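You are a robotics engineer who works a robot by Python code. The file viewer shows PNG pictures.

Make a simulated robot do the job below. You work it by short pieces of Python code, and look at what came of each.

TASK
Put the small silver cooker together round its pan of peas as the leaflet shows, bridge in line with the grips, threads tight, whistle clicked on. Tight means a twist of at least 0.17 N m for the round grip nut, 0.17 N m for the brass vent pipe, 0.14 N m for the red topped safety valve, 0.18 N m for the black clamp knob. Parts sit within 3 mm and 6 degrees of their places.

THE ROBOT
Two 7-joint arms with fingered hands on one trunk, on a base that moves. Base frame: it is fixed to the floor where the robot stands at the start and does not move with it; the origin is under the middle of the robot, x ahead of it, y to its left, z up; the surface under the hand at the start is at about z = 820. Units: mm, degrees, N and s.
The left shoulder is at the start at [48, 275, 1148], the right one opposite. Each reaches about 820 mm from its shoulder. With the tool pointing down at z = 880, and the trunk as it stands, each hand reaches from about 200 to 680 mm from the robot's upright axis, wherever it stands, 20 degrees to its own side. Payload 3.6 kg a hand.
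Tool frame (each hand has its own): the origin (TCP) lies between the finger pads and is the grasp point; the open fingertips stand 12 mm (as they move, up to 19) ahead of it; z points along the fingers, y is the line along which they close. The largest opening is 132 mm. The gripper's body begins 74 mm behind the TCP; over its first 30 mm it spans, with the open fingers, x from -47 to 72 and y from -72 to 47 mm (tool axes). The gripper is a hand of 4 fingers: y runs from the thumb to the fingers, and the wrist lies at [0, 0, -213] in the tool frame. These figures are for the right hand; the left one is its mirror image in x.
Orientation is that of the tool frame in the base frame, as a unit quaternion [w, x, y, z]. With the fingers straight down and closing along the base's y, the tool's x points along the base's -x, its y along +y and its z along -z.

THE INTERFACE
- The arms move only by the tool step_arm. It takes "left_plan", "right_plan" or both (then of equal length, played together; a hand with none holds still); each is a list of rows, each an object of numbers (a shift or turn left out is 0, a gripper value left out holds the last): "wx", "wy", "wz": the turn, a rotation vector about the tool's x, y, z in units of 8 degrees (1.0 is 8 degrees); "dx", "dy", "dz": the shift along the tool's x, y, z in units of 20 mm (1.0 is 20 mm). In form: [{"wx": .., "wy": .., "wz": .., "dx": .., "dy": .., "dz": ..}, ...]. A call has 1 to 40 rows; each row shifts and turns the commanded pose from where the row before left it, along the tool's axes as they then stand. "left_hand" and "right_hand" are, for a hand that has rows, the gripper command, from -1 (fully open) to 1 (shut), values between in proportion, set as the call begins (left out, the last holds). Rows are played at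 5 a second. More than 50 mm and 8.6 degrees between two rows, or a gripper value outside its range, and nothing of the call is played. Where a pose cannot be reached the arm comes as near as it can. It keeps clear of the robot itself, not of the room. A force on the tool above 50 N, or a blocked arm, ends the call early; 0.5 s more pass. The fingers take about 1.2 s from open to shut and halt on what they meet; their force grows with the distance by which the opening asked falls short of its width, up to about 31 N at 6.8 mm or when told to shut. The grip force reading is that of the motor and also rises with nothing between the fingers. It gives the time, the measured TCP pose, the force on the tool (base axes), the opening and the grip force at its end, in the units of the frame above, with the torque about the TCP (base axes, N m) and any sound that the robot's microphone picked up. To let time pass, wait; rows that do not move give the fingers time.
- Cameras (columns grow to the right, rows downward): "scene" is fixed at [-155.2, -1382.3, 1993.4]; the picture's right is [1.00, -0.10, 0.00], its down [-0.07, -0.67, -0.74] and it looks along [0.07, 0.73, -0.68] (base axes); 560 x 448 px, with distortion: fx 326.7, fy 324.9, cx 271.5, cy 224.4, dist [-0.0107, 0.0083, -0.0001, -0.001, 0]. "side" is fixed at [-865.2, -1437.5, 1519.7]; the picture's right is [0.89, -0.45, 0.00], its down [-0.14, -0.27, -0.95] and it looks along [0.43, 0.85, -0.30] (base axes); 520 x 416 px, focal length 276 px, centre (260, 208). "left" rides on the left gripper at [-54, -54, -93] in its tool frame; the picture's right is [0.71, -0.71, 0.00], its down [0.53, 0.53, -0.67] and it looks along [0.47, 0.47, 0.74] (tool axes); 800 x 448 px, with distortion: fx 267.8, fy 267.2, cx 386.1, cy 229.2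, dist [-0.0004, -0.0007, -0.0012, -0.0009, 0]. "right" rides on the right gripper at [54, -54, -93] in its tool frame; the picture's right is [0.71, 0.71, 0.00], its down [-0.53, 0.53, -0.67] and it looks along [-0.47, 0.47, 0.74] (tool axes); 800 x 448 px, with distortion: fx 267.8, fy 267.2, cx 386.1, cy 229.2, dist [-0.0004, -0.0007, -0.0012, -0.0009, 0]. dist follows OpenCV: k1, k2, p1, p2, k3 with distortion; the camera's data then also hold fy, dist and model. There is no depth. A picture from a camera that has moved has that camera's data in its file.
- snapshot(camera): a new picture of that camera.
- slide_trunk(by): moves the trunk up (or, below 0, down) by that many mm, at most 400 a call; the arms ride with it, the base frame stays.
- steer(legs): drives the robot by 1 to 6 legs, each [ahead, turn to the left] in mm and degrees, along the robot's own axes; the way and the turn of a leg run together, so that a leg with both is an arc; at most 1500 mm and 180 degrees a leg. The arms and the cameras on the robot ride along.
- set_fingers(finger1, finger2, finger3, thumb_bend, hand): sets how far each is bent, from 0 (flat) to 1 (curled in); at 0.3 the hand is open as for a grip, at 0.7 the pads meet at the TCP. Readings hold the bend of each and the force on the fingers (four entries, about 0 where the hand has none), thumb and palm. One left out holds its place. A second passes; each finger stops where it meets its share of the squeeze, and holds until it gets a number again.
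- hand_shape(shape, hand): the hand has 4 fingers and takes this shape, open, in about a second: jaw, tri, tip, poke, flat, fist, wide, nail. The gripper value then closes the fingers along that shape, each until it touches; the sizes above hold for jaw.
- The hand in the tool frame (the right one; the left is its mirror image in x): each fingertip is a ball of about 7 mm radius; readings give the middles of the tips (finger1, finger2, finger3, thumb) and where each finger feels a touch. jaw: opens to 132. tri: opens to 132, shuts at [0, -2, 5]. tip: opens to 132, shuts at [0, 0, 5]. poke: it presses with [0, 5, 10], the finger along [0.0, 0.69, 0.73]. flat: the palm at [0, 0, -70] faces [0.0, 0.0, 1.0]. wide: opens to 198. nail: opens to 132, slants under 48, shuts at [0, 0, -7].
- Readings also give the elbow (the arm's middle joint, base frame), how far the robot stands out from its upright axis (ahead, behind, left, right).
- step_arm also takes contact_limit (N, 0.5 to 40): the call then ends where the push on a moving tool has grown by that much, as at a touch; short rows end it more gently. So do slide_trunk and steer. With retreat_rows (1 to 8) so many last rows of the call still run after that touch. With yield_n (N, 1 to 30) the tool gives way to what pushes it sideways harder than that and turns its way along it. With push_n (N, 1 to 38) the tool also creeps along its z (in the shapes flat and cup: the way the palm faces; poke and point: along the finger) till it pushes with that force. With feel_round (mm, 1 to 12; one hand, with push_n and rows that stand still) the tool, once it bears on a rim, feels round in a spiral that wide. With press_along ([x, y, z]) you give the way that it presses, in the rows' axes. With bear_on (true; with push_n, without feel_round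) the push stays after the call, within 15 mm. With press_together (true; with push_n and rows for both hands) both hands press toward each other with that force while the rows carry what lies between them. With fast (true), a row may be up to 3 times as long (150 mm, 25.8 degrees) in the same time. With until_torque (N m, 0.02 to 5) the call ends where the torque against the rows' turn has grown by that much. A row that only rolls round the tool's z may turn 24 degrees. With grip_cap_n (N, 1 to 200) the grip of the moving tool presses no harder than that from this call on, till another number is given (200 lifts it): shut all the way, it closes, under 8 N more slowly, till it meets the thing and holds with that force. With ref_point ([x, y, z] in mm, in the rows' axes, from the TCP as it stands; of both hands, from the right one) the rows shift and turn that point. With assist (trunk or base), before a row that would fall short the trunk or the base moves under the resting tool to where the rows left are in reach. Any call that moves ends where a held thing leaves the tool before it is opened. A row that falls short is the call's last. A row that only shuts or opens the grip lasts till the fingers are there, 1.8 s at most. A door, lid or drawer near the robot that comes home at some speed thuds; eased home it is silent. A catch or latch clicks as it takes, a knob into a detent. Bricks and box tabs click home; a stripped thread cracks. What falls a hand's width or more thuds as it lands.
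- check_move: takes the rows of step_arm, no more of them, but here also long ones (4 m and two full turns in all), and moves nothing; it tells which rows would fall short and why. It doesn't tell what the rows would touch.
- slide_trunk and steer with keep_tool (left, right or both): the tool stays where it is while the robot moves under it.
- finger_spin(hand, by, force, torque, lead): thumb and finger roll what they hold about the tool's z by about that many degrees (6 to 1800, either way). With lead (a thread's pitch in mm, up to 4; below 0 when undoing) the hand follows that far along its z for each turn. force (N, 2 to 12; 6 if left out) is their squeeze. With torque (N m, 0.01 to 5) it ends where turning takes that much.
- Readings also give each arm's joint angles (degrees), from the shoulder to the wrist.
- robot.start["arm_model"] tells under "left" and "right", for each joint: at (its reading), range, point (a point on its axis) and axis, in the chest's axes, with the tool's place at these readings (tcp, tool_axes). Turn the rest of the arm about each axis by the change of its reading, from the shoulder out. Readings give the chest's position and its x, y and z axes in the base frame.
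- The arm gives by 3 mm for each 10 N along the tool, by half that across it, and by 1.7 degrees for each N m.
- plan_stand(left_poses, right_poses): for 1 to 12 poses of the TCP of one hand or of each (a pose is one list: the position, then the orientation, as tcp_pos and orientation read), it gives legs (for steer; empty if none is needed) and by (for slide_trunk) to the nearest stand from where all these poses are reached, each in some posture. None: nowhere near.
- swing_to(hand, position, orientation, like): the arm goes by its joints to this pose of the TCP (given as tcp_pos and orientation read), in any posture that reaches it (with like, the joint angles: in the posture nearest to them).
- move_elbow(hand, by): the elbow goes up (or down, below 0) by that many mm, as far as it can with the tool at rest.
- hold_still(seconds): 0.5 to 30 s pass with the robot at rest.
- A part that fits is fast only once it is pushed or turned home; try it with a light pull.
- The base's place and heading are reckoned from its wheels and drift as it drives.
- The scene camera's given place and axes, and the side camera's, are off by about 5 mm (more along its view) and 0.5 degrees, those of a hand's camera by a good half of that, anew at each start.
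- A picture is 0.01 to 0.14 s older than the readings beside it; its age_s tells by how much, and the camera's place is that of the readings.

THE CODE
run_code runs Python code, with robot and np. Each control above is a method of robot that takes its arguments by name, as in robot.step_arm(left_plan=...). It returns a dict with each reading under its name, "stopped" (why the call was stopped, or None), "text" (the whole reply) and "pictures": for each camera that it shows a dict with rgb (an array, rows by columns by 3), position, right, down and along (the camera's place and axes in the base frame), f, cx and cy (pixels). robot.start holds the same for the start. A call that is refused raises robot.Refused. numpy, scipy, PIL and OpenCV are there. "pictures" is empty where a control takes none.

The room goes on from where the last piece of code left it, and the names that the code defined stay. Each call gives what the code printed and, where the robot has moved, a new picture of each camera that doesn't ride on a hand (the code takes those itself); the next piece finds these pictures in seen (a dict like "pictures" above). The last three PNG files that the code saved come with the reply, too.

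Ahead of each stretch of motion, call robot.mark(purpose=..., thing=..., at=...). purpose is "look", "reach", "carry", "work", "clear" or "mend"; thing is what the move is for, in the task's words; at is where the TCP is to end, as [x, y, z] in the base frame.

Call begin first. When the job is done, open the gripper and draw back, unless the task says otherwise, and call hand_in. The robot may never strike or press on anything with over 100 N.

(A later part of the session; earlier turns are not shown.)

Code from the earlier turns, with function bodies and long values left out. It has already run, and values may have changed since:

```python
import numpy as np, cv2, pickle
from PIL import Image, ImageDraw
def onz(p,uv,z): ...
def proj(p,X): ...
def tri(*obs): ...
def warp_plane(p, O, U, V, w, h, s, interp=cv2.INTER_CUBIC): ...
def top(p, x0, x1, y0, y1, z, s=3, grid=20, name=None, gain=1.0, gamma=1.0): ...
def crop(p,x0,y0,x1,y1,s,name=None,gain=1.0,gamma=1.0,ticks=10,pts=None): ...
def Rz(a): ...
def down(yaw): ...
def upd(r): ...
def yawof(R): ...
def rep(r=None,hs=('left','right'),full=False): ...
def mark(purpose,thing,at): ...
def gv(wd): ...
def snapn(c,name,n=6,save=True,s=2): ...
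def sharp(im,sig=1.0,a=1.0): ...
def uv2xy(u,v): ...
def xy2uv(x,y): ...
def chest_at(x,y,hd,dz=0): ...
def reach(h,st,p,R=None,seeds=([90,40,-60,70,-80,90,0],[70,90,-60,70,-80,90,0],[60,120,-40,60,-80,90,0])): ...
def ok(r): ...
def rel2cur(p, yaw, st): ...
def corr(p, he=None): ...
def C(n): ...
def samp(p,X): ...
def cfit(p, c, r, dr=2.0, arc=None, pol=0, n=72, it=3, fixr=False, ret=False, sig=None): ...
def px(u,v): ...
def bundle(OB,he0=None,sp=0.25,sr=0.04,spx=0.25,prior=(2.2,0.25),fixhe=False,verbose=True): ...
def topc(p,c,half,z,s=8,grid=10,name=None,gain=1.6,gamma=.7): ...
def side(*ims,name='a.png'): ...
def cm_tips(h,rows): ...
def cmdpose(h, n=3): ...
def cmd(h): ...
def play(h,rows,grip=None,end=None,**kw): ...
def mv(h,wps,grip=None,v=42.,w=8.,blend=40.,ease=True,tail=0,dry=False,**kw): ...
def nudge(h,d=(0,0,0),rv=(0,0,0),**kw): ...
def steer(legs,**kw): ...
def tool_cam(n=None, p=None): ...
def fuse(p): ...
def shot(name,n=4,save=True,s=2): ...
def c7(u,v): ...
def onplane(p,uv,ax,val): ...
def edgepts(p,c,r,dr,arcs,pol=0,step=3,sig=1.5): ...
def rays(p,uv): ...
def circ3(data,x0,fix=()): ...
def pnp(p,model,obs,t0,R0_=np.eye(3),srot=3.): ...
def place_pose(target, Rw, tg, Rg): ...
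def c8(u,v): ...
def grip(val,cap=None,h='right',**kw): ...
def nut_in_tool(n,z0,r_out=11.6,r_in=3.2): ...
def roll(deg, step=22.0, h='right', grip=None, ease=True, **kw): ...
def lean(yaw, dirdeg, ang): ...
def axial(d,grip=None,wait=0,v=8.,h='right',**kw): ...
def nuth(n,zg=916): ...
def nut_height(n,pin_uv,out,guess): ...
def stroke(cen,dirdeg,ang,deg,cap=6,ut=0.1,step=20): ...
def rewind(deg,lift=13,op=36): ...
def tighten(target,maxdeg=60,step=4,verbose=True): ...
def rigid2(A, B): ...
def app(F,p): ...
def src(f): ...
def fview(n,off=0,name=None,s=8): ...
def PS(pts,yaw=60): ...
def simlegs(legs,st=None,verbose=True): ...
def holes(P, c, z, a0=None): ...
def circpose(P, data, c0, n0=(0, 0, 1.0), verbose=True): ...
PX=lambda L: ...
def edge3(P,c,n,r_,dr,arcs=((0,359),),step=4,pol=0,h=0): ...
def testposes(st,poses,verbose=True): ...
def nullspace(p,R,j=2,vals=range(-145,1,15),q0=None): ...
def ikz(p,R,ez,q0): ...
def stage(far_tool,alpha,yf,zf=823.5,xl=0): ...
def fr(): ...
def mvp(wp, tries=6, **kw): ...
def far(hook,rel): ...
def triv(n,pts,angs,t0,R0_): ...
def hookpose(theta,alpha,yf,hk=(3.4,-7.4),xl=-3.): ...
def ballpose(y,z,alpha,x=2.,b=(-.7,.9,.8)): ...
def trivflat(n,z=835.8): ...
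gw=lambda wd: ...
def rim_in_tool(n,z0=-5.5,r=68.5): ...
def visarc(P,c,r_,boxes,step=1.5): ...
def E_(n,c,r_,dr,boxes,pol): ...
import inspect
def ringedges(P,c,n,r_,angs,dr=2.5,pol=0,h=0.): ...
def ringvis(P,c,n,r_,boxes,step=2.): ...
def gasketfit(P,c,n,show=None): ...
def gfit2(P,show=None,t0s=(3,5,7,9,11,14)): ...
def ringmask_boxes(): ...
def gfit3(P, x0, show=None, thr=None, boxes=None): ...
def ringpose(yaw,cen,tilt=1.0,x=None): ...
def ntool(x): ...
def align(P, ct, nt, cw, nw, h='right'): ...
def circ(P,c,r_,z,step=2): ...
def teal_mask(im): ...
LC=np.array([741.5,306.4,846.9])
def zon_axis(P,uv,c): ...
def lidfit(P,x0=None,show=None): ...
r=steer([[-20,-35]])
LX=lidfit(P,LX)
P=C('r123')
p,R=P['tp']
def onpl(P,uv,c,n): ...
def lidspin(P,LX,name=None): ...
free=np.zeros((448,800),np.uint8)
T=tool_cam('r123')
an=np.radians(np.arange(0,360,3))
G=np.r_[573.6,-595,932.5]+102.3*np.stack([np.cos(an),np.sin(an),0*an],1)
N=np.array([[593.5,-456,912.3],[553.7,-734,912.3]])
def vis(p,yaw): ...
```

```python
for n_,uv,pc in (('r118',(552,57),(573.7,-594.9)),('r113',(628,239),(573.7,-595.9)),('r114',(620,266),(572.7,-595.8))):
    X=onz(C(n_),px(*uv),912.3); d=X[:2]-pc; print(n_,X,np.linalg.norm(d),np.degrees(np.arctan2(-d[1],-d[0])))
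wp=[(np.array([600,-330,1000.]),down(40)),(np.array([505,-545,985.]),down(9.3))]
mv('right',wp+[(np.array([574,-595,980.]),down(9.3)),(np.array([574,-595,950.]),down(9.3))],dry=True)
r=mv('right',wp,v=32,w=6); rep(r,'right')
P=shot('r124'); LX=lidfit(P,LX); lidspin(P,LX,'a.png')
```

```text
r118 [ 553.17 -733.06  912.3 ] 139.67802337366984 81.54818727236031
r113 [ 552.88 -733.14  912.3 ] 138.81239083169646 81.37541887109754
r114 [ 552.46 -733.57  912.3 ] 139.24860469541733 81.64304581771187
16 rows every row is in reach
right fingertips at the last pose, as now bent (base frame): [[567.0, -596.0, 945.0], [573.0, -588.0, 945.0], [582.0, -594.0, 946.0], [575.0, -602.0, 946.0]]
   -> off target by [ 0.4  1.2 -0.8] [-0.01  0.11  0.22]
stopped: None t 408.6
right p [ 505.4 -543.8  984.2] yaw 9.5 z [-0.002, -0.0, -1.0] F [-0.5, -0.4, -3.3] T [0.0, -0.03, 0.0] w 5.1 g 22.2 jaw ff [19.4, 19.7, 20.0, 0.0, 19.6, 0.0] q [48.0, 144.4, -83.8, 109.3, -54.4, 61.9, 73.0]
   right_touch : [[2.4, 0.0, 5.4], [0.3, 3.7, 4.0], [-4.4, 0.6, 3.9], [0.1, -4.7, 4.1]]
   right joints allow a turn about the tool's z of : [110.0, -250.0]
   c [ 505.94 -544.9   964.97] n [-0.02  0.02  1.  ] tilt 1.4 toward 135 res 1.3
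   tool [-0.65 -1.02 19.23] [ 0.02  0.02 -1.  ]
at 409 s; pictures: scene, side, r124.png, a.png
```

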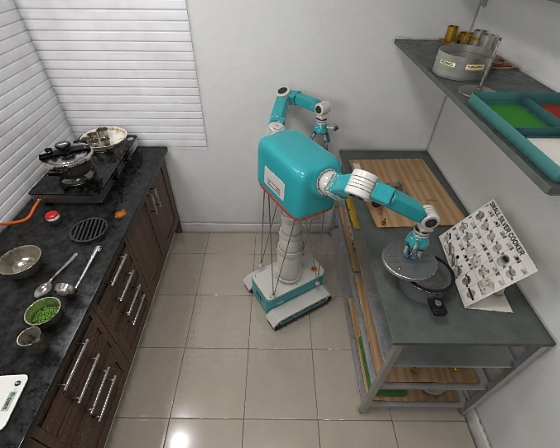

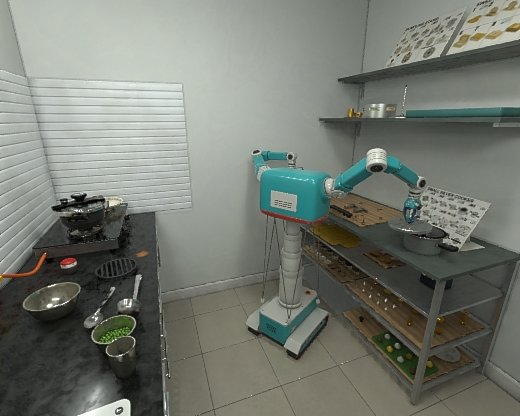

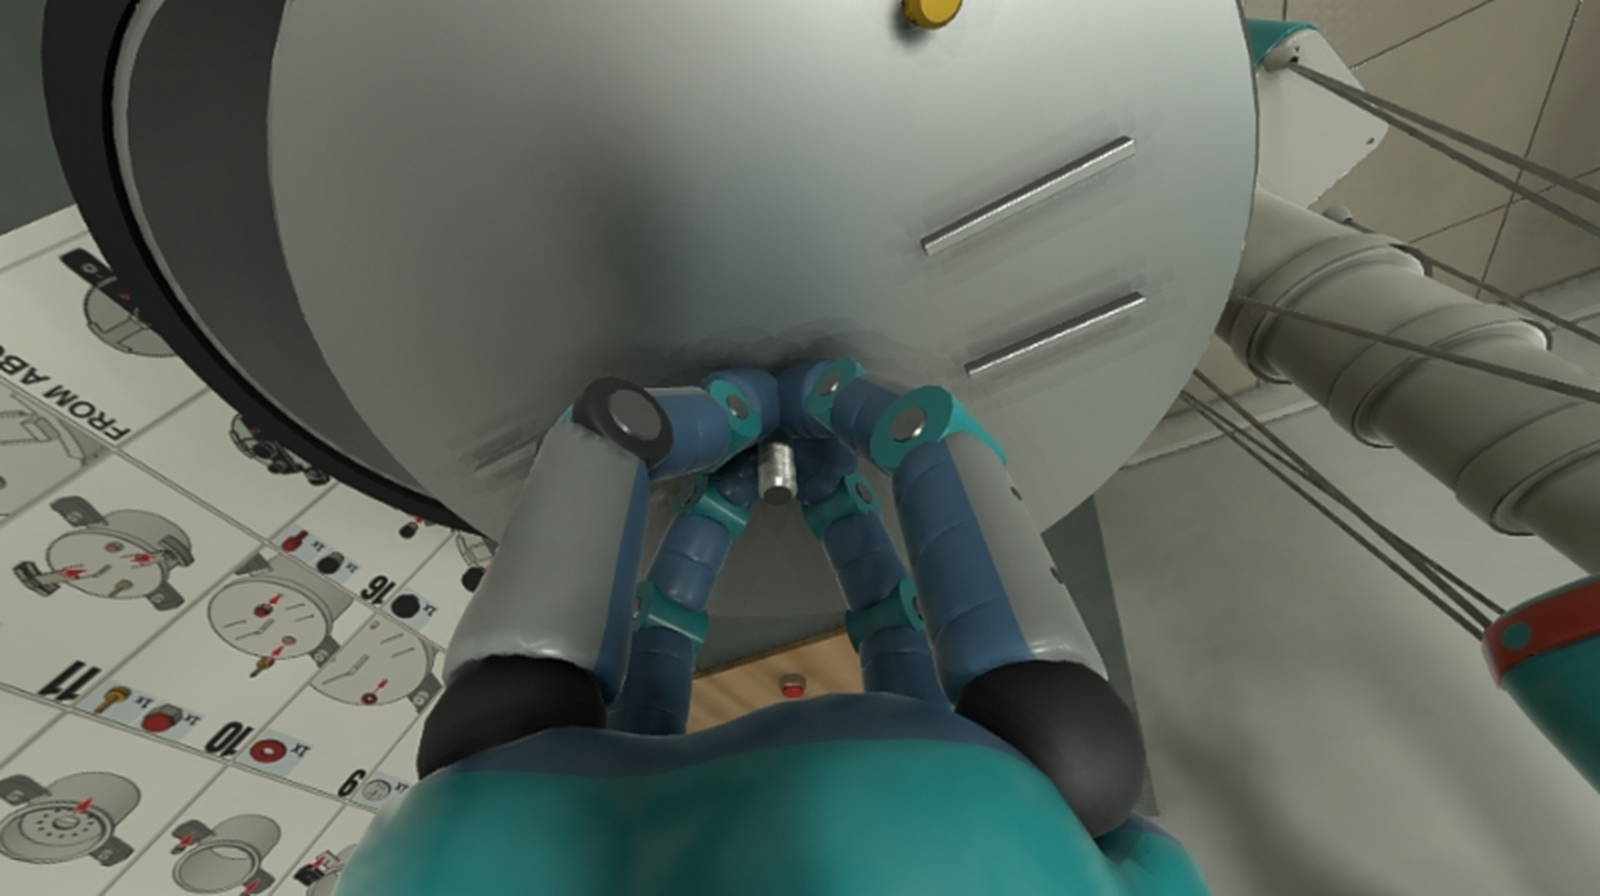

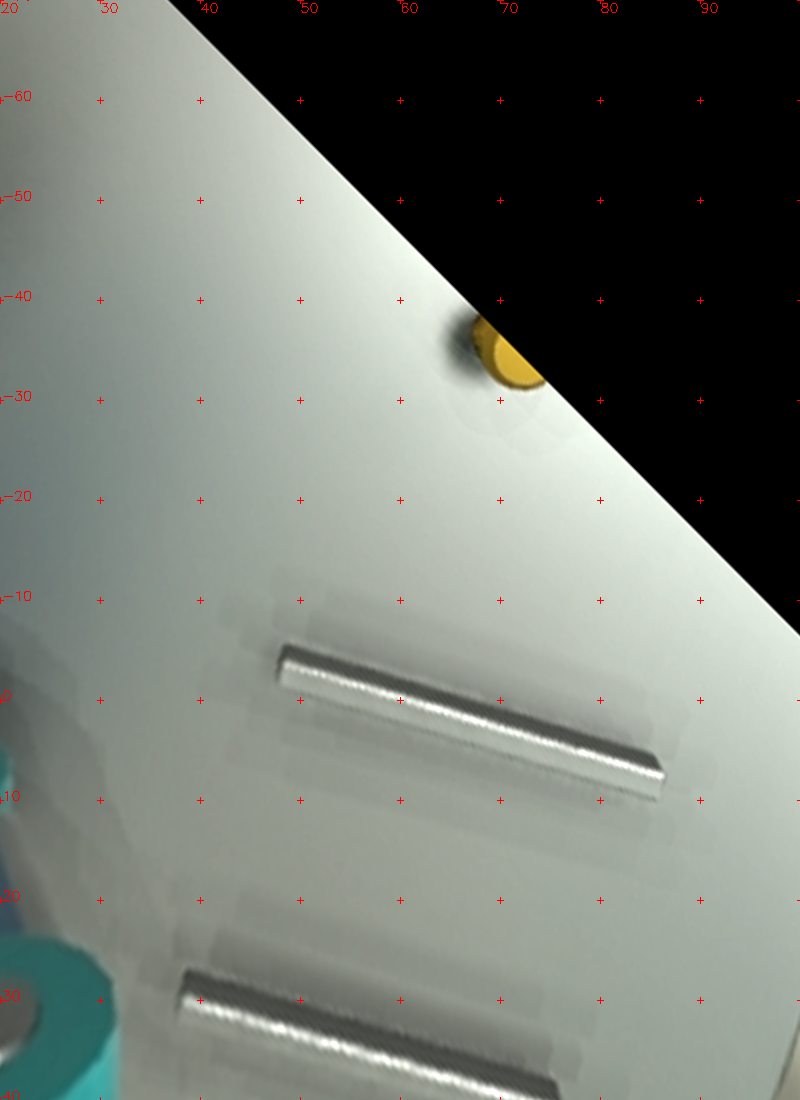

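```python
P=C('r124'); c0=np.array([573.6,-595,932.9])
a=visarc(P,c0,102.3,[(20,3,440,530)]); print(a.min(),a.max(),len(a)); f=cfit(P,c0,102.3,dr=4,arc=a,fixr=True,pol=1); print(f)
c1=np.array([573.6,-595,929.]); a=visarc(P,c1,88.7,[(100,3,400,485)]); f1=cfit(P,c1,88.7,dr=2.5,arc=a,fixr=True,pol=1); print(f1)
p,R=P['tp']; cl=p+R@LX[0]; nl=R@LX[1]; e1=np.cross([0,1,0],nl); e1/=np.linalg.norm(e1); e2=np.cross(nl,e1); an=np.radians(np.arange(0,360,2))
pts=np.vstack([circ(P,f['c'],102.3,932.9),circ(P,f1['c'],88.7,929),proj(P,cl+107.15*(np.cos(an)[:,None]*e1+np.sin(an)[:,None]*e2))])
side(crop(P,10,0,260,290,4,gain=1.5,gamma=.8,ticks=20,pts=pts),crop(P,500,0,650,290,4,gain=1.2,ticks=20,pts=pts),name='a.png')
```

```text
0.0 358.5 66
{'c': array([ 574.54, -591.2 ,  932.9 ]), 'r': 102.3, 'med': 0.12307293126350771, 'n': 57, 'uv': array([248.85, 167.37])}
{'c': array([ 575.86, -592.38,  929.  ]), 'r': 88.7, 'med': 0.07148979018155899, 'n': 65, 'uv': array([248.3 , 163.96])}
at 409 s; pictures: a.png
```

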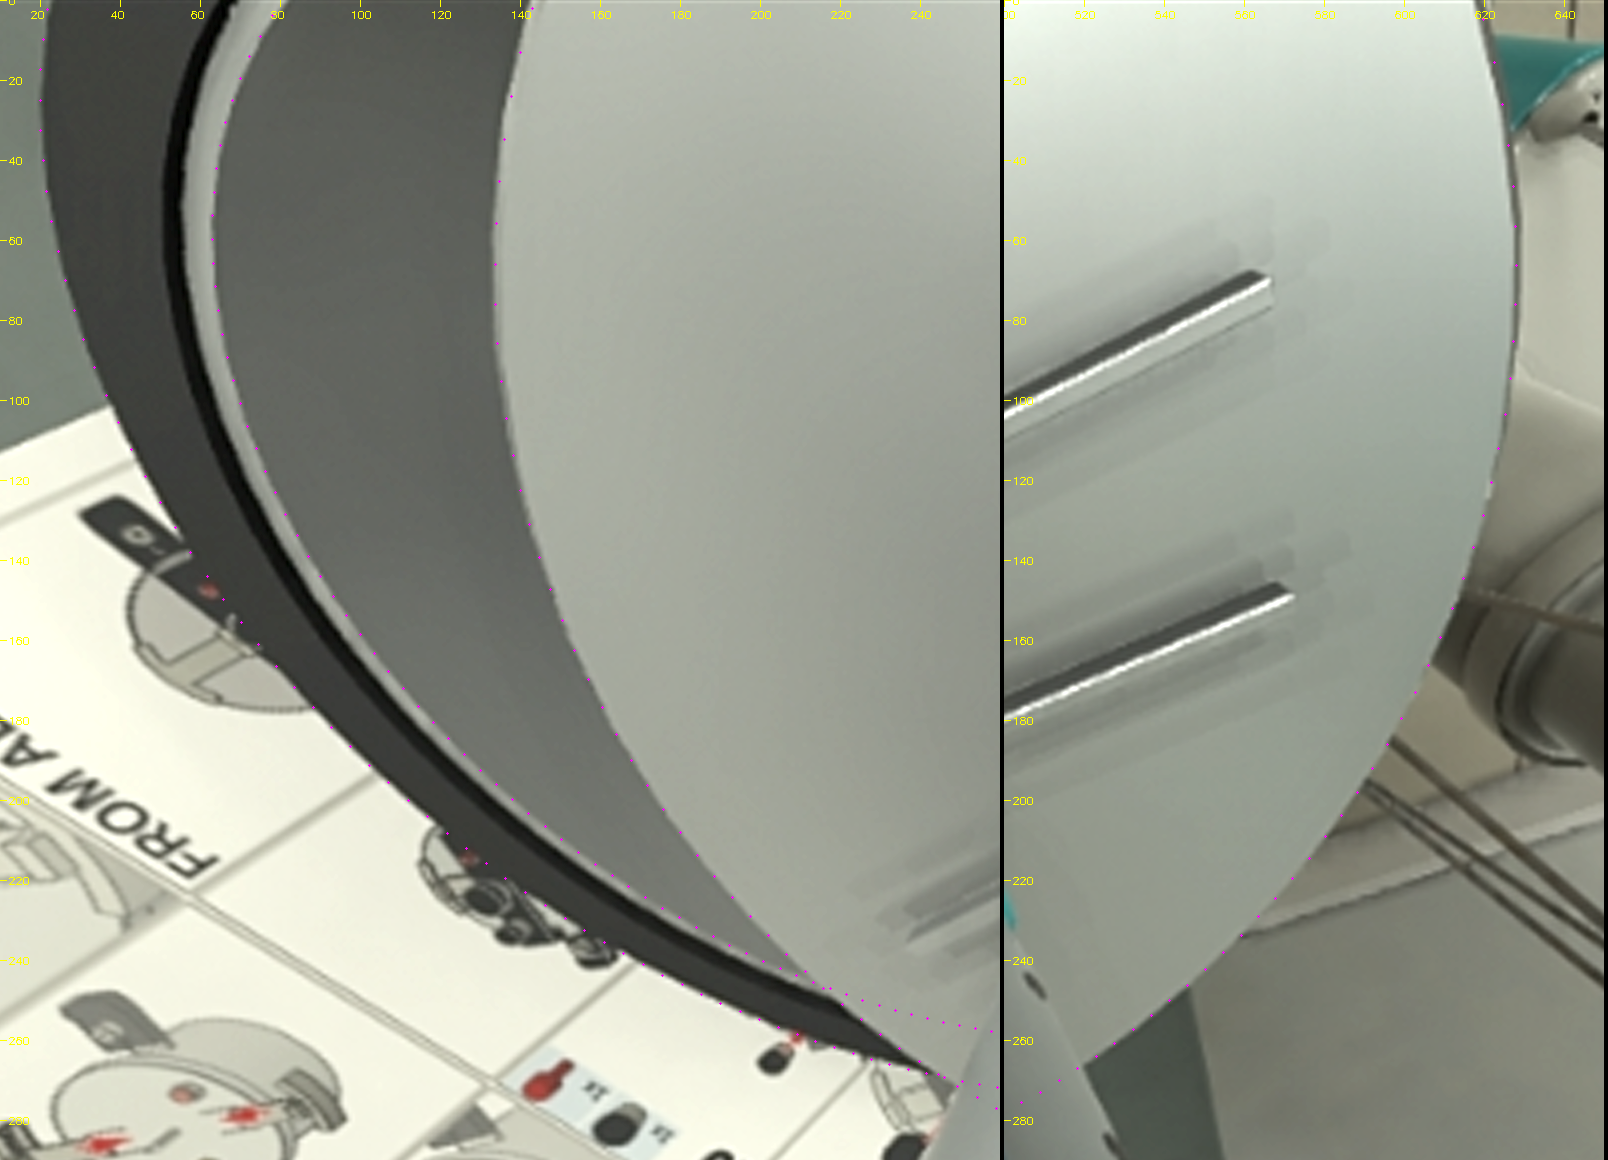

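```python
PC=np.array([575.3,-592.0])
P=C('r124'); ct=np.array([-0.55,-0.7,19.2])
p,R=align(P,ct,LX[1],np.r_[PC,951.],[0,0,1]); R=Rz(8.1-9.5)@R; print(p,R[:,2],yawof(R))
r=mv('right',[(p+[0,0,12],R),(p,R)],v=16,blend=10); rep(r,'right')
P=shot('r125'); LX2=lidfit(P,LX)
```

```text
[ 574.85 -592.73  971.02] [-0.02  0.02 -1.  ] 7.899999999999999
   -> off target by [-0.85  0.03  0.08] [-0.02 -0.2   0.13]
stopped: None t 410.7
right p [ 574.  -592.7  971.1] yaw 8.0 z [-0.013, 0.017, -1.0] F [0.7, 0.3, -4.3] T [0.03, 0.02, 0.03] w 5.1 g 22.3 jaw ff [19.7, 19.5, 19.8, 0.0, 19.5, 0.0] q [47.9, 129.2, -82.7, 86.4, -52.8, 68.3, 68.0]
   right_touch : [[2.9, -0.6, 4.6], [-0.2, 3.9, 3.8], [-4.6, 0.5, 4.1], [-0.5, -3.7, 3.6]]
   right joints allow a turn about the tool's z of : [110.0, -240.0]
   c [ 575.26 -592.64  951.66] n [-0.01  0.    1.  ] tilt 0.5 toward 173 res 1.23
   tool [-0.98 -1.03 19.17] [ 0.02  0.02 -1.  ]
at 411 s; pictures: scene, side, r125.png
```

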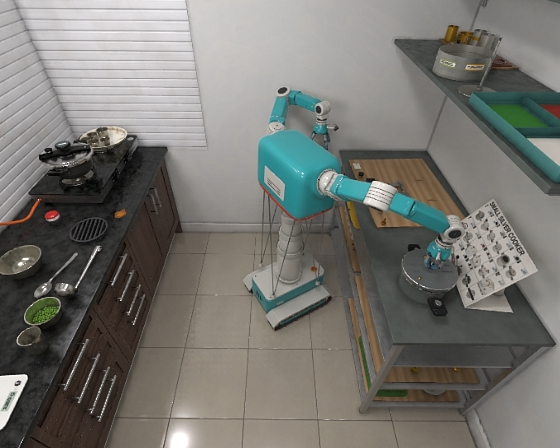

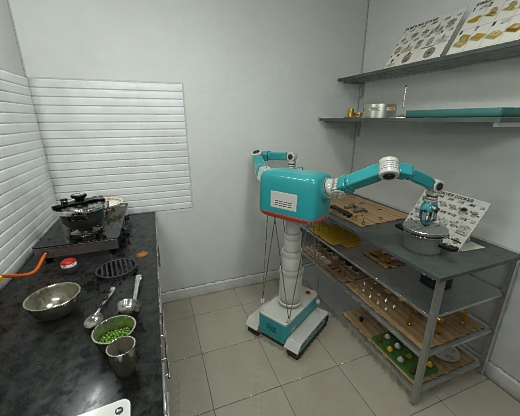

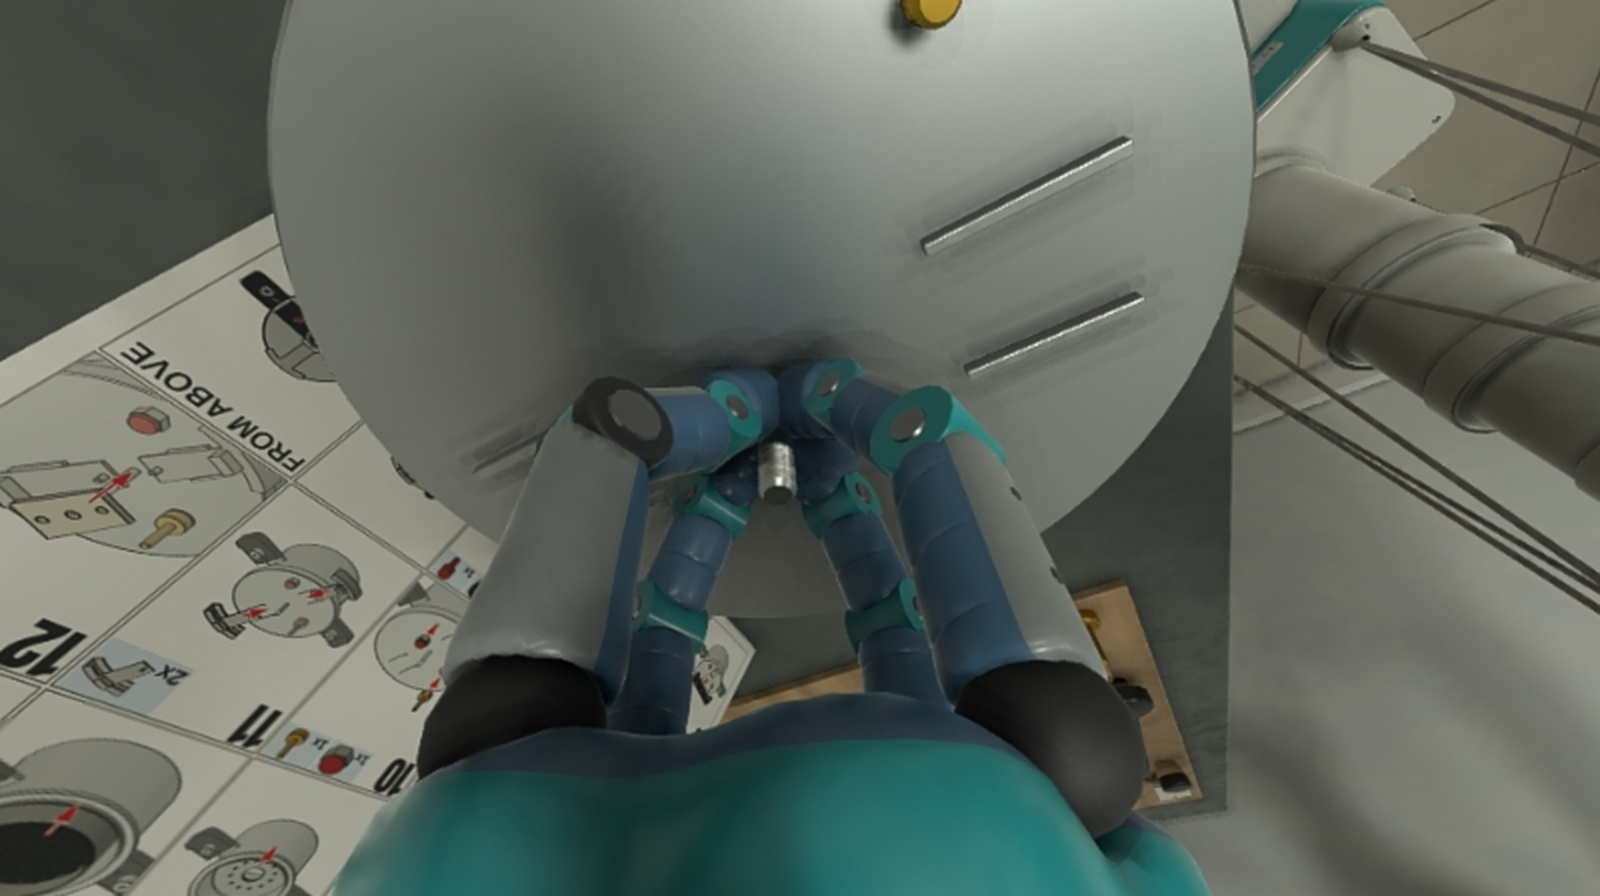

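```python
p,R=cmd('right')
r=mv('right',[(p+[0.3,0.4,-21],R)],v=3,ease=False,contact_limit=4); rep(r,'right')
P=shot('r126',save=False); LX2=lidfit(P,LX)
```

```text
-> off target by [-0.95 -0.87  3.58] [-0.14 -0.1   0.13]
stopped: stopped in row 8 (right hand): the force on the tool changed by as much as was asked; the commanded pose now lies on the row's line, as far along as the tool got t 413.0
right p [ 574.2 -593.2  953.6] yaw 8.0 z [-0.015, 0.015, -1.0] F [-2.4, -0.2, -1.0] T [0.01, 0.02, -0.01] w 5.3 g 21.9 jaw ff [21.1, 19.7, 19.9, 0.0, 19.0, 0.1] q [47.0, 127.9, -84.3, 86.7, -52.4, 65.4, 67.9]
   right_touch : [[2.9, -0.1, 4.9], [-0.2, 3.4, 4.0], [-4.5, 0.2, 3.7], [0.0, -3.5, 3.7]]
   right joints allow a turn about the tool's z of : [110.0, -240.0]
   stopped in row 8 (right hand) : the force on the tool changed by as much as was asked; the commanded pose now lies on the row's line, as far along as the tool got
   c [ 574.83 -592.96  934.59] n [-0.  0.  1.] tilt 0.2 toward 104 res 1.43
   tool [-0.66 -0.24 18.85] [ 0.01  0.02 -1.  ]
at 413 s; pictures: scene, side
```

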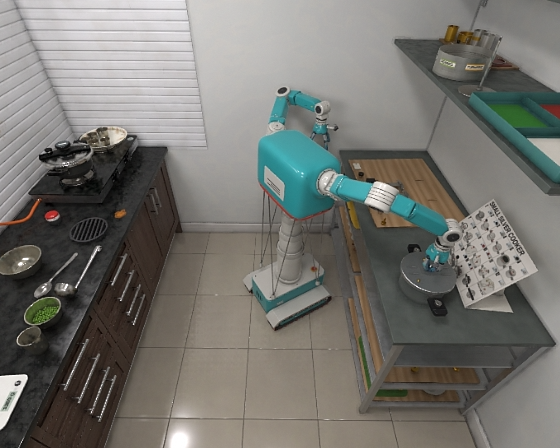

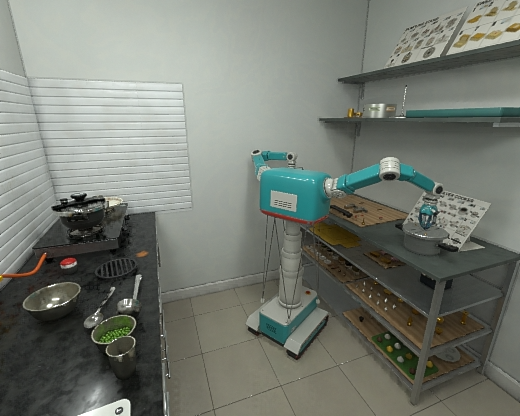

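```python
P=C('r126'); print(yawof(P['tp'][1]))
top(P,470,550,-620,-530,937.6,s=11,grid=10,name='a.png',gain=1.2)
```

```text
7.969426943715925
at 413 s; pictures: a.png
```

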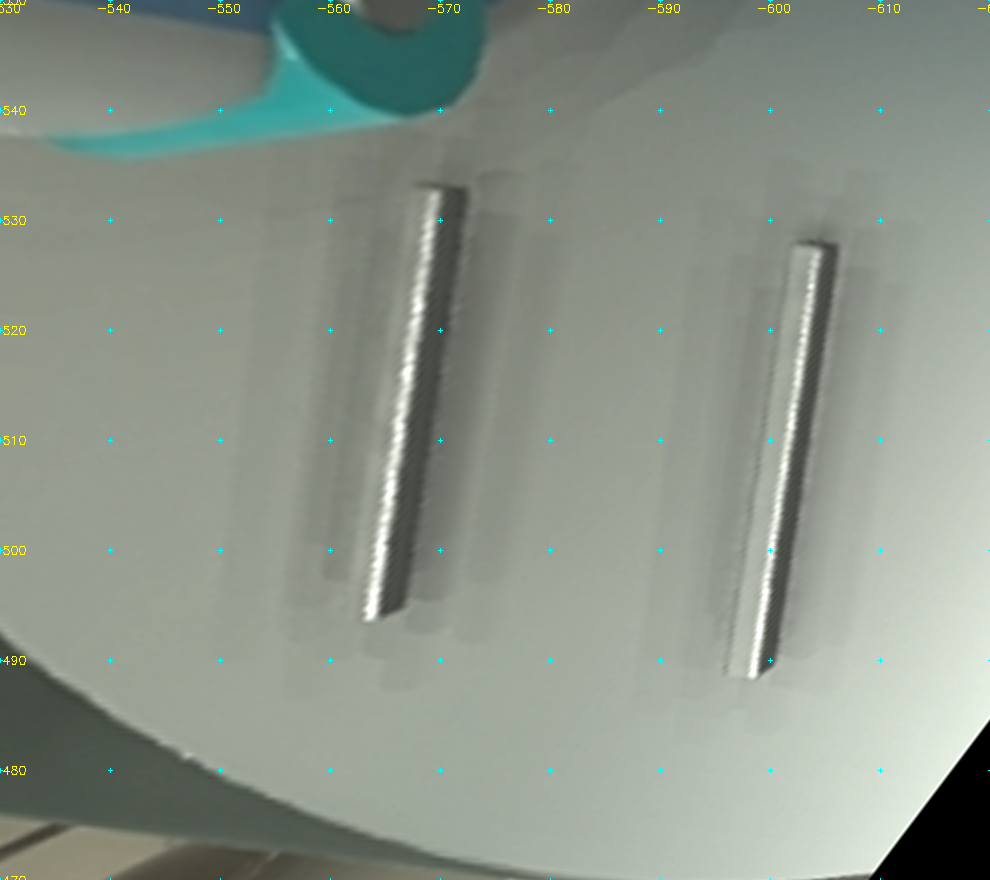

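```python
mark('clear','lid',[585,-540,1005])
p,R=cmd('right')
r=play('right',[dict(dx=0.)]*2,gv(36),(p,R)); rep(r,'right')
r=mv('right',[(p+[0,0,36],R),(np.array([590,-545,1010.]),down(30))],v=26,blend=15); rep(r,'right')
P=shot('r127')
top(C('r119'),560,820,-200,80,832,s=4.2,grid=20,name='a.png',gain=1.4)
```

```text
stopped: None t 414.5
right p [ 575.5 -590.8  953.7] yaw 8.0 z [-0.013, 0.015, -1.0] F [-0.7, 0.4, 0.9] T [-0.03, -0.03, 0.04] w 35.7 g 0.1 jaw ff [0.1, 0.0, 0.0, 0.1, 0.0, 0.0] q [47.0, 127.8, -84.3, 86.7, -52.4, 65.3, 67.8]
   left_mean force : [-0.03, 0.05, 0.07]
   right_mean force : [-0.47, 0.08, 0.29]
   right joints allow a turn about the tool's z of : [110.0, -240.0]
   -> off target by [-1.8  0.   0.3] [-0.31  0.27 -0.09]
stopped: None t 416.0
right p [ 588.2 -545.  1010.3] yaw 29.9 z [-0.005, -0.005, -1.0] F [0.7, 0.0, 0.0] T [-0.02, 0.01, 0.07] w 35.7 g 0.0 jaw ff [0.0, 0.0, 0.0, 0.0, 0.0, 0.1] q [48.9, 131.1, -72.8, 92.9, -57.2, 73.9, 56.9]
   right joints allow a turn about the tool's z of : [120.0, -230.0]
at 416 s; pictures: scene, side, r127.png, a.png
```

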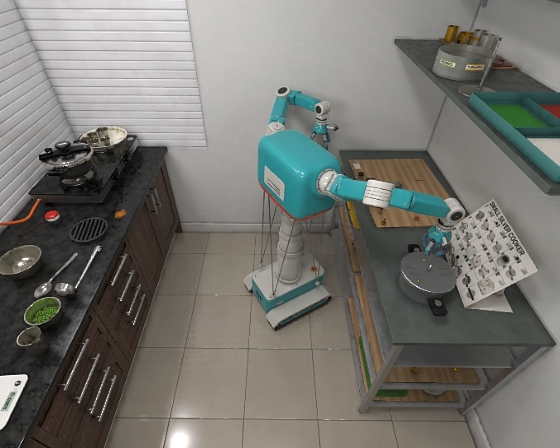

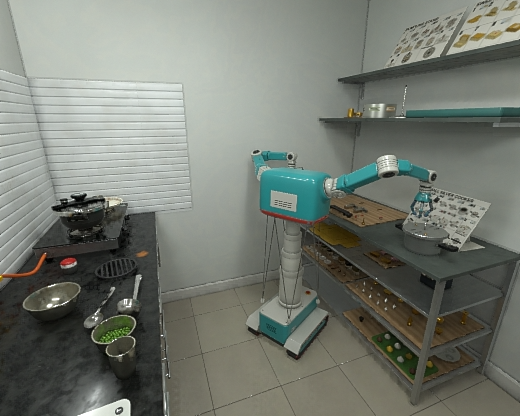

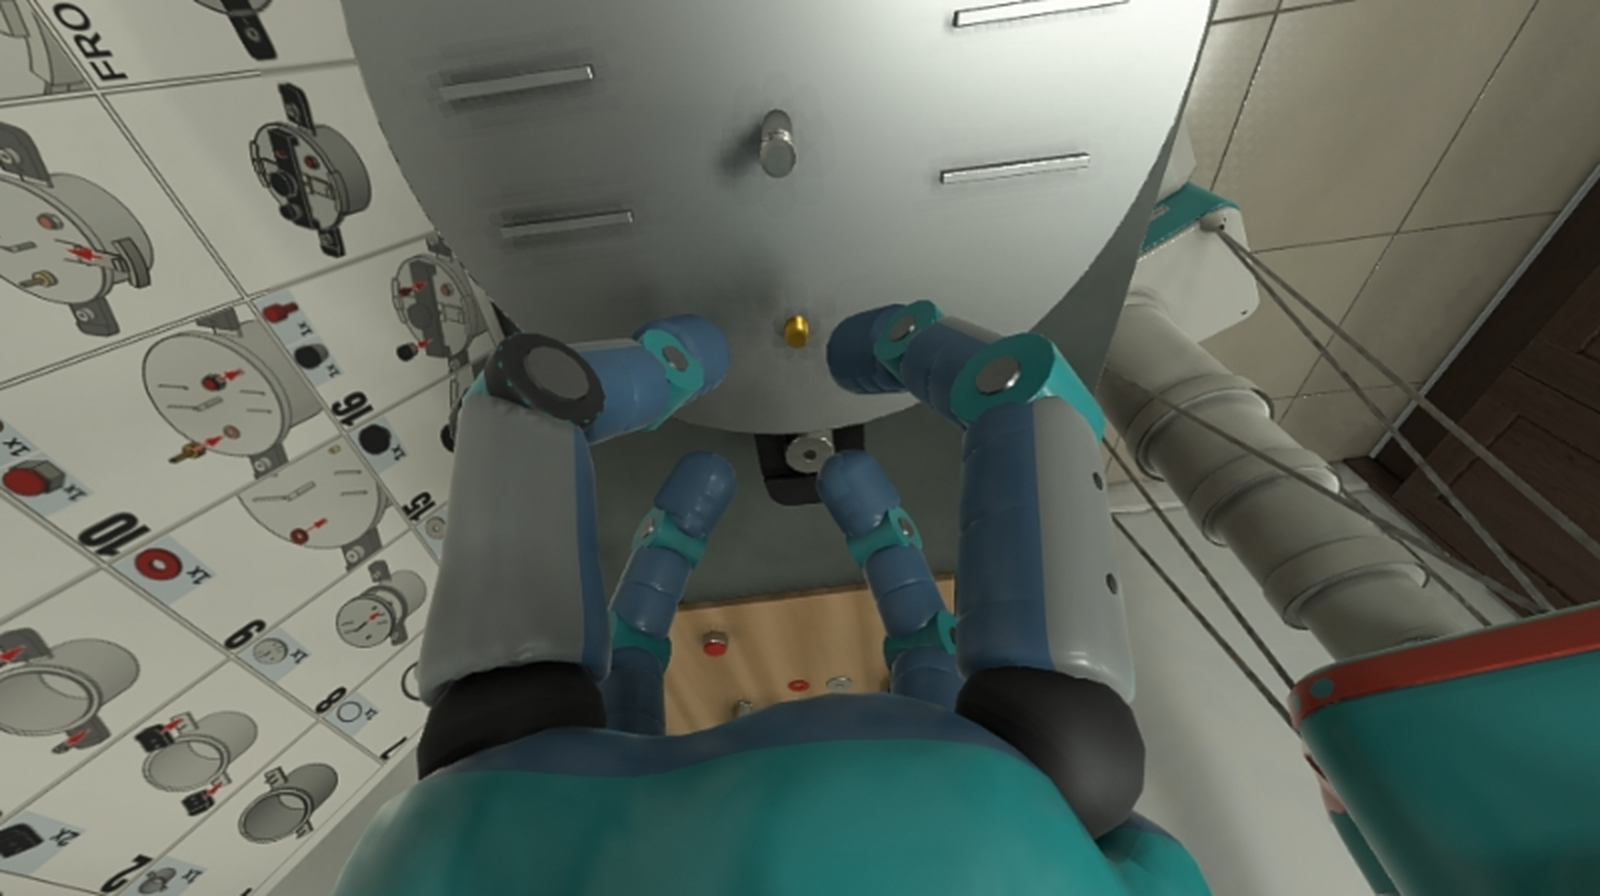

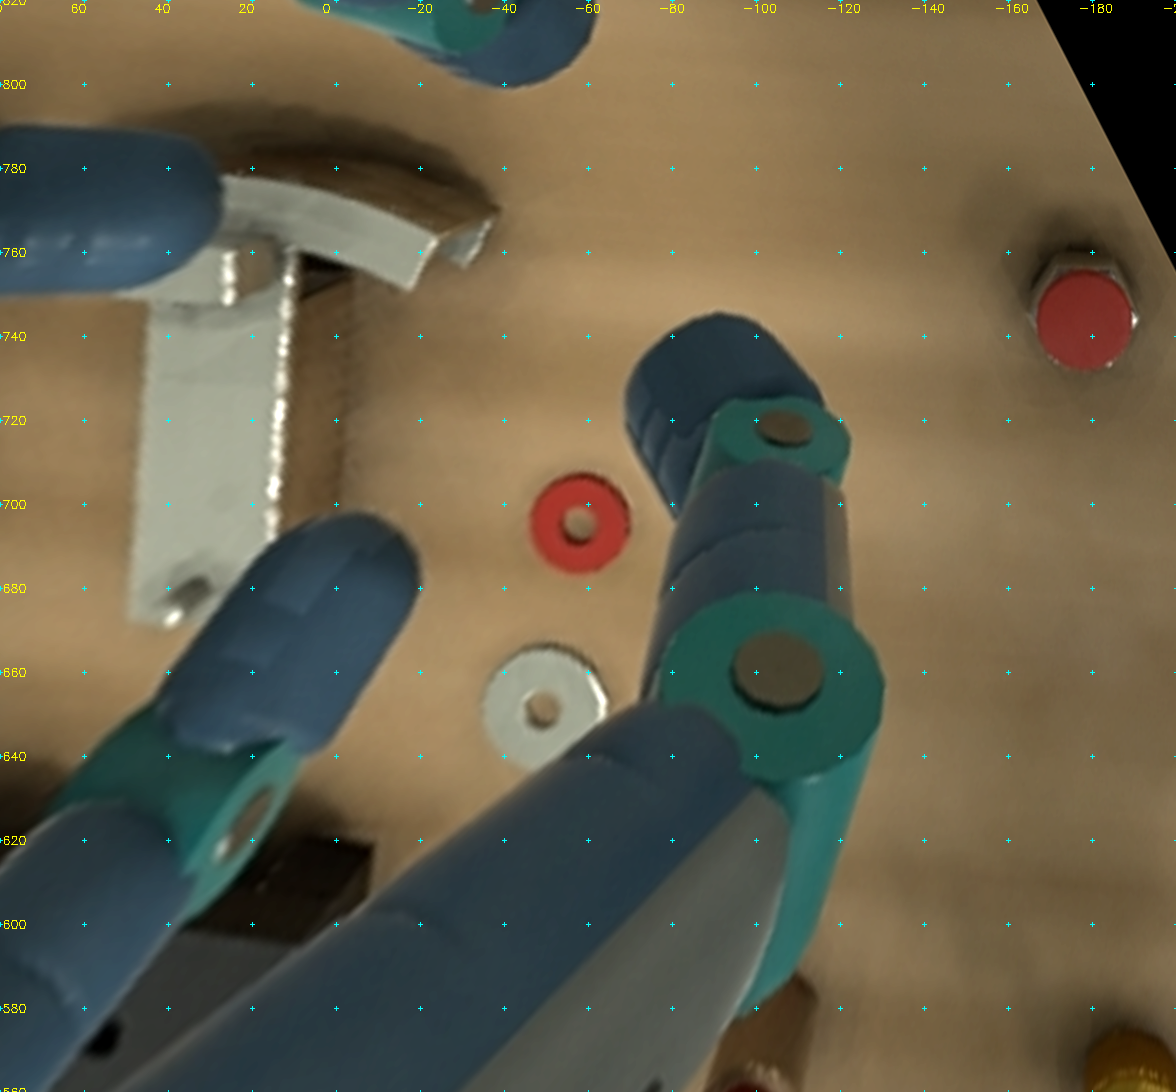

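```python
P=C('r127'); a=visarc(P,np.r_[PC,934.6],107.15,[(330,3,500,320),(1030,3,1230,335),(690,400,910,440)]); f=cfit(P,np.r_[PC,934.6],107.15,dr=3,arc=a); print(f)
LCp=f['c']; print('stud top',onz(P,px(777.5,159.5),971.3),'vent base',onz(P,px(796,327),934.6),'vent top',onz(P,px(796.5,339),943.3),'nut',onz(P,px(810,455),912.3))
print('seal',onz(P,px(798.5,686),832))
SE=np.array([697,-55.5,832.])
mark('reach','red seal washer',[697,-55,831])
r=upd(robot.hand_shape(shape='nail',hand='right'))
gn=lambda wd: 0.76-(wd-15.2)*(0.76-0.70)/(19.8-15.2)
print(gn(34))
wp=[(np.array([650,-330,1000.]),down(60)),(np.array([697,-75,915.]),down(122)),(np.array([697,-56,866.]),down(126))]
mv('right',wp,dry=True)
r=mv('right',wp,grip=gv(34),w=8.4); rep(r,'right'); fr()
P=shot('r128')
```

```text
{'c': array([ 574.79, -592.17,  934.6 ]), 'r': 107.99312218665324, 'med': 0.10603157942641417, 'n': 86, 'uv': array([387.85,  62.56])}
stud top [ 574.77 -592.06  971.3 ] vent base [ 583.85 -532.07  934.6 ] vent top [ 583.93 -532.27  943.3 ] nut [ 595.32 -453.27  912.3 ]
seal [693.08 -54.94 832.  ]
0.5147826086956521
16 rows every row is in reach
right fingertips at the last pose, as now bent (base frame): [[752.0, -132.0, 873.0], [640.0, -98.0, 860.0], [643.0, 19.0, 873.0], [755.0, -15.0, 860.0]]
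   -> off target by [0.2 0.2 0.5] [ 0.21  0.41 -0.26]
stopped: None t 421.1
right p [697.2 -55.8 866.5] yaw 125.7 z [-0.007, 0.004, -1.0] F [0.1, 0.7, 0.2] T [-0.01, -0.02, 0.0] w 34.7 g 0.1 nail ff [0.0, 0.0, 0.0, 0.0, 0.0, 0.0] q [67.4, 55.8, -62.1, 88.8, -97.2, 88.7, 33.1]
   right joints allow a turn about the tool's z of : [140.0, -200.0]
   tips [[94.9, -0.5, -8.0], [-0.7, 24.2, -7.4], [-95.3, 0.9, -8.0], [-0.1, -24.2, -5.8]] [0.06, 0.64, 0.06, 0.54] 
   touch [[2.9, -0.1, 4.9], [-0.2, 3.4, 4.0], [-4.5, 0.2, 3.7], [0.0, -3.5, 3.7]]
at 421 s; pictures: scene, side, r128.png
```

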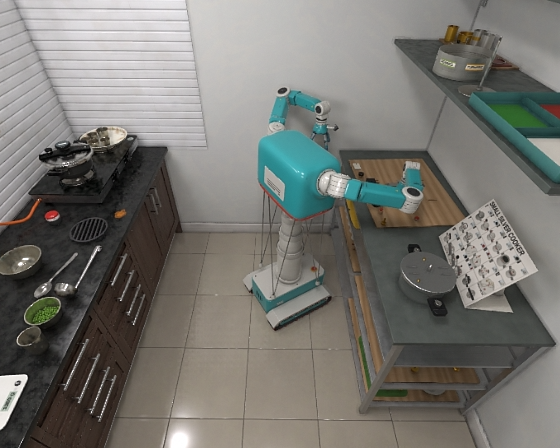

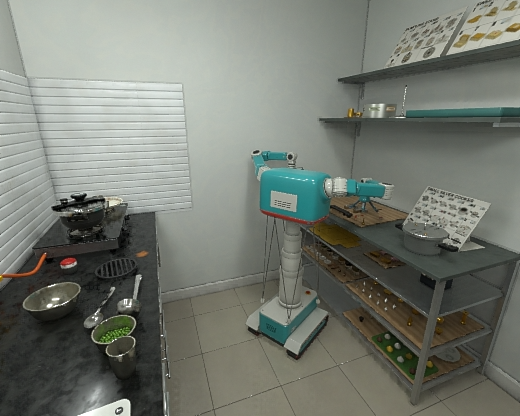

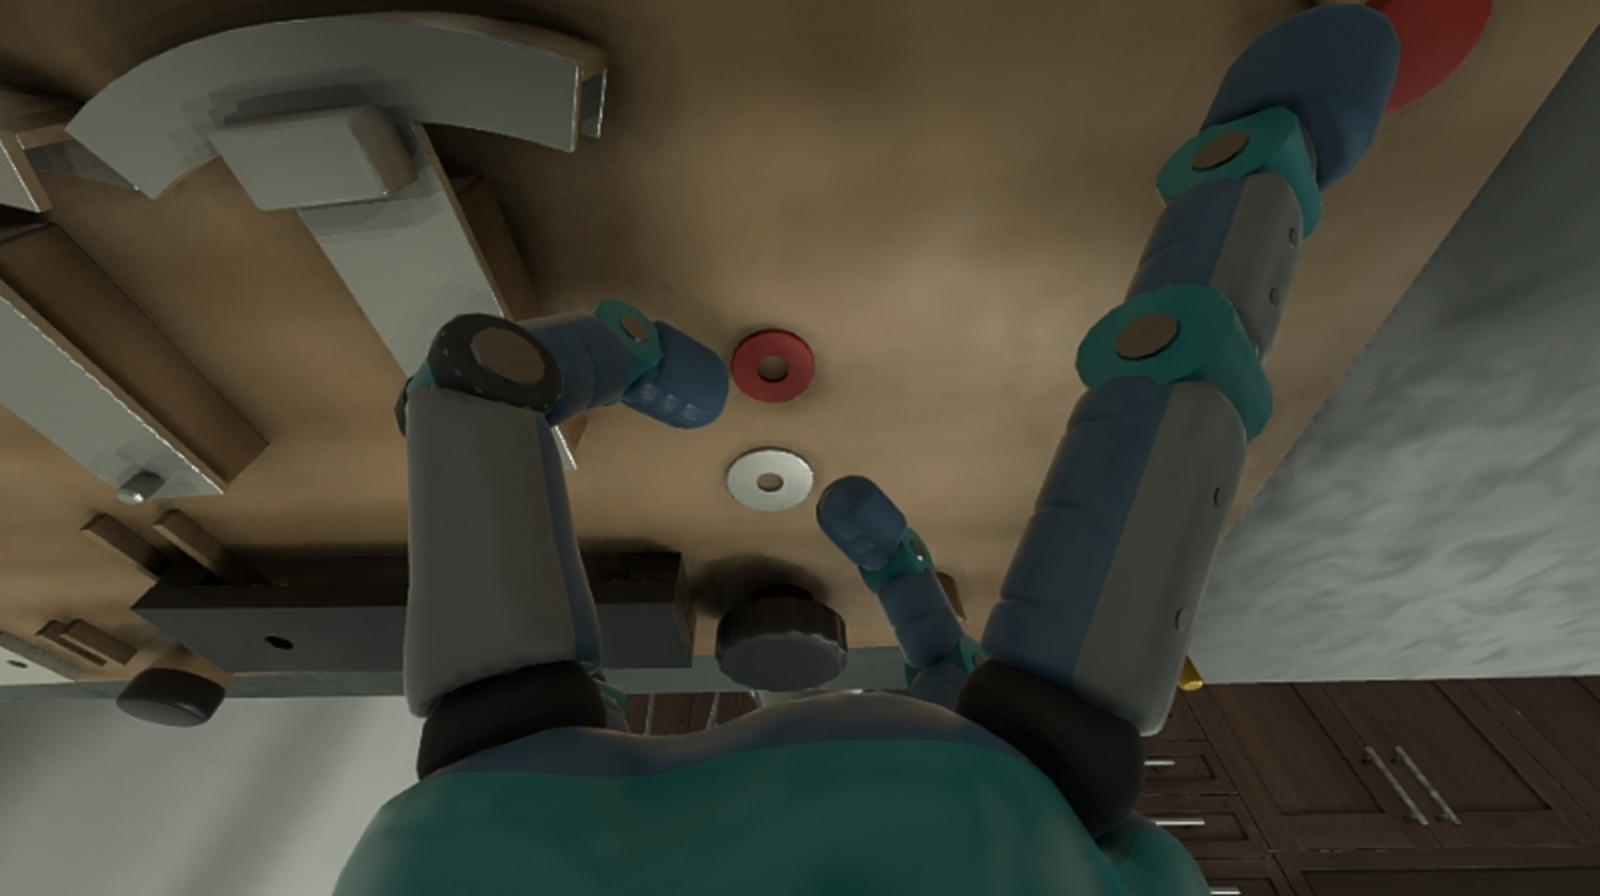

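```python
P=C('r128')
for z in (832,833):
    c0=onz(P,px(773,366),z); print(z,cfit(P,c0,12,dr=2,arc=np.arange(100,260,5.)),cfit(P,c0,4.4,dr=1.2))
c0=onz(P,px(770,480),832.5); print(cfit(P,c0,14,dr=2),cfit(P,c0,4.3,dr=1.2))
side(crop(P,355,155,420,265,9,gain=1.6),top(P,660,800,-70,70,856,s=7,grid=10,gain=1.5),name='a.png')
print(tri((C('r128'),px(573,150)),(C('r119'),px(769,424))), tri((C('r128'),px(578,66)),(C('r119'),px(753,407))),tri((C('r128'),px(575,469)),(C('r119'),px(846,533))))
```

```text
832 {'c': array([694.93, -53.91, 832.  ]), 'r': 11.730188533529692, 'med': 0.07841386574824849, 'n': 32, 'uv': array([385.96, 184.02])} {'c': array([694.73, -53.91, 832.  ]), 'r': 4.484128250575362, 'med': 0.05748808052598742, 'n': 72, 'uv': array([386.01, 184.32])}
833 {'c': array([695.56, -54.02, 833.  ]), 'r': 11.63862184149996, 'med': 0.07773542409223655, 'n': 32, 'uv': array([385.96, 184.02])} {'c': array([695.37, -54.02, 833.  ]), 'r': 4.44931569596696, 'med': 0.05706918414718398, 'n': 72, 'uv': array([386.01, 184.32])}
{'c': array([651.38, -45.7 , 832.5 ]), 'r': 14.307227177463258, 'med': 0.11977394269020714, 'n': 67, 'uv': array([384.6 , 240.63])} {'c': array([651.19, -45.62, 832.5 ]), 'r': 4.526606187486411, 'med': 0.0708098448624872, 'n': 72, 'uv': array([384.53, 240.83])}
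(array([756.51, -26.16, 844.25]), [1.06, 1.06]) (array([768.75, -33.61, 847.31]), [1.29, 1.29]) (array([714.  , -20.  , 889.29]), [1.46, 1.46])
at 421 s; pictures: a.png
```

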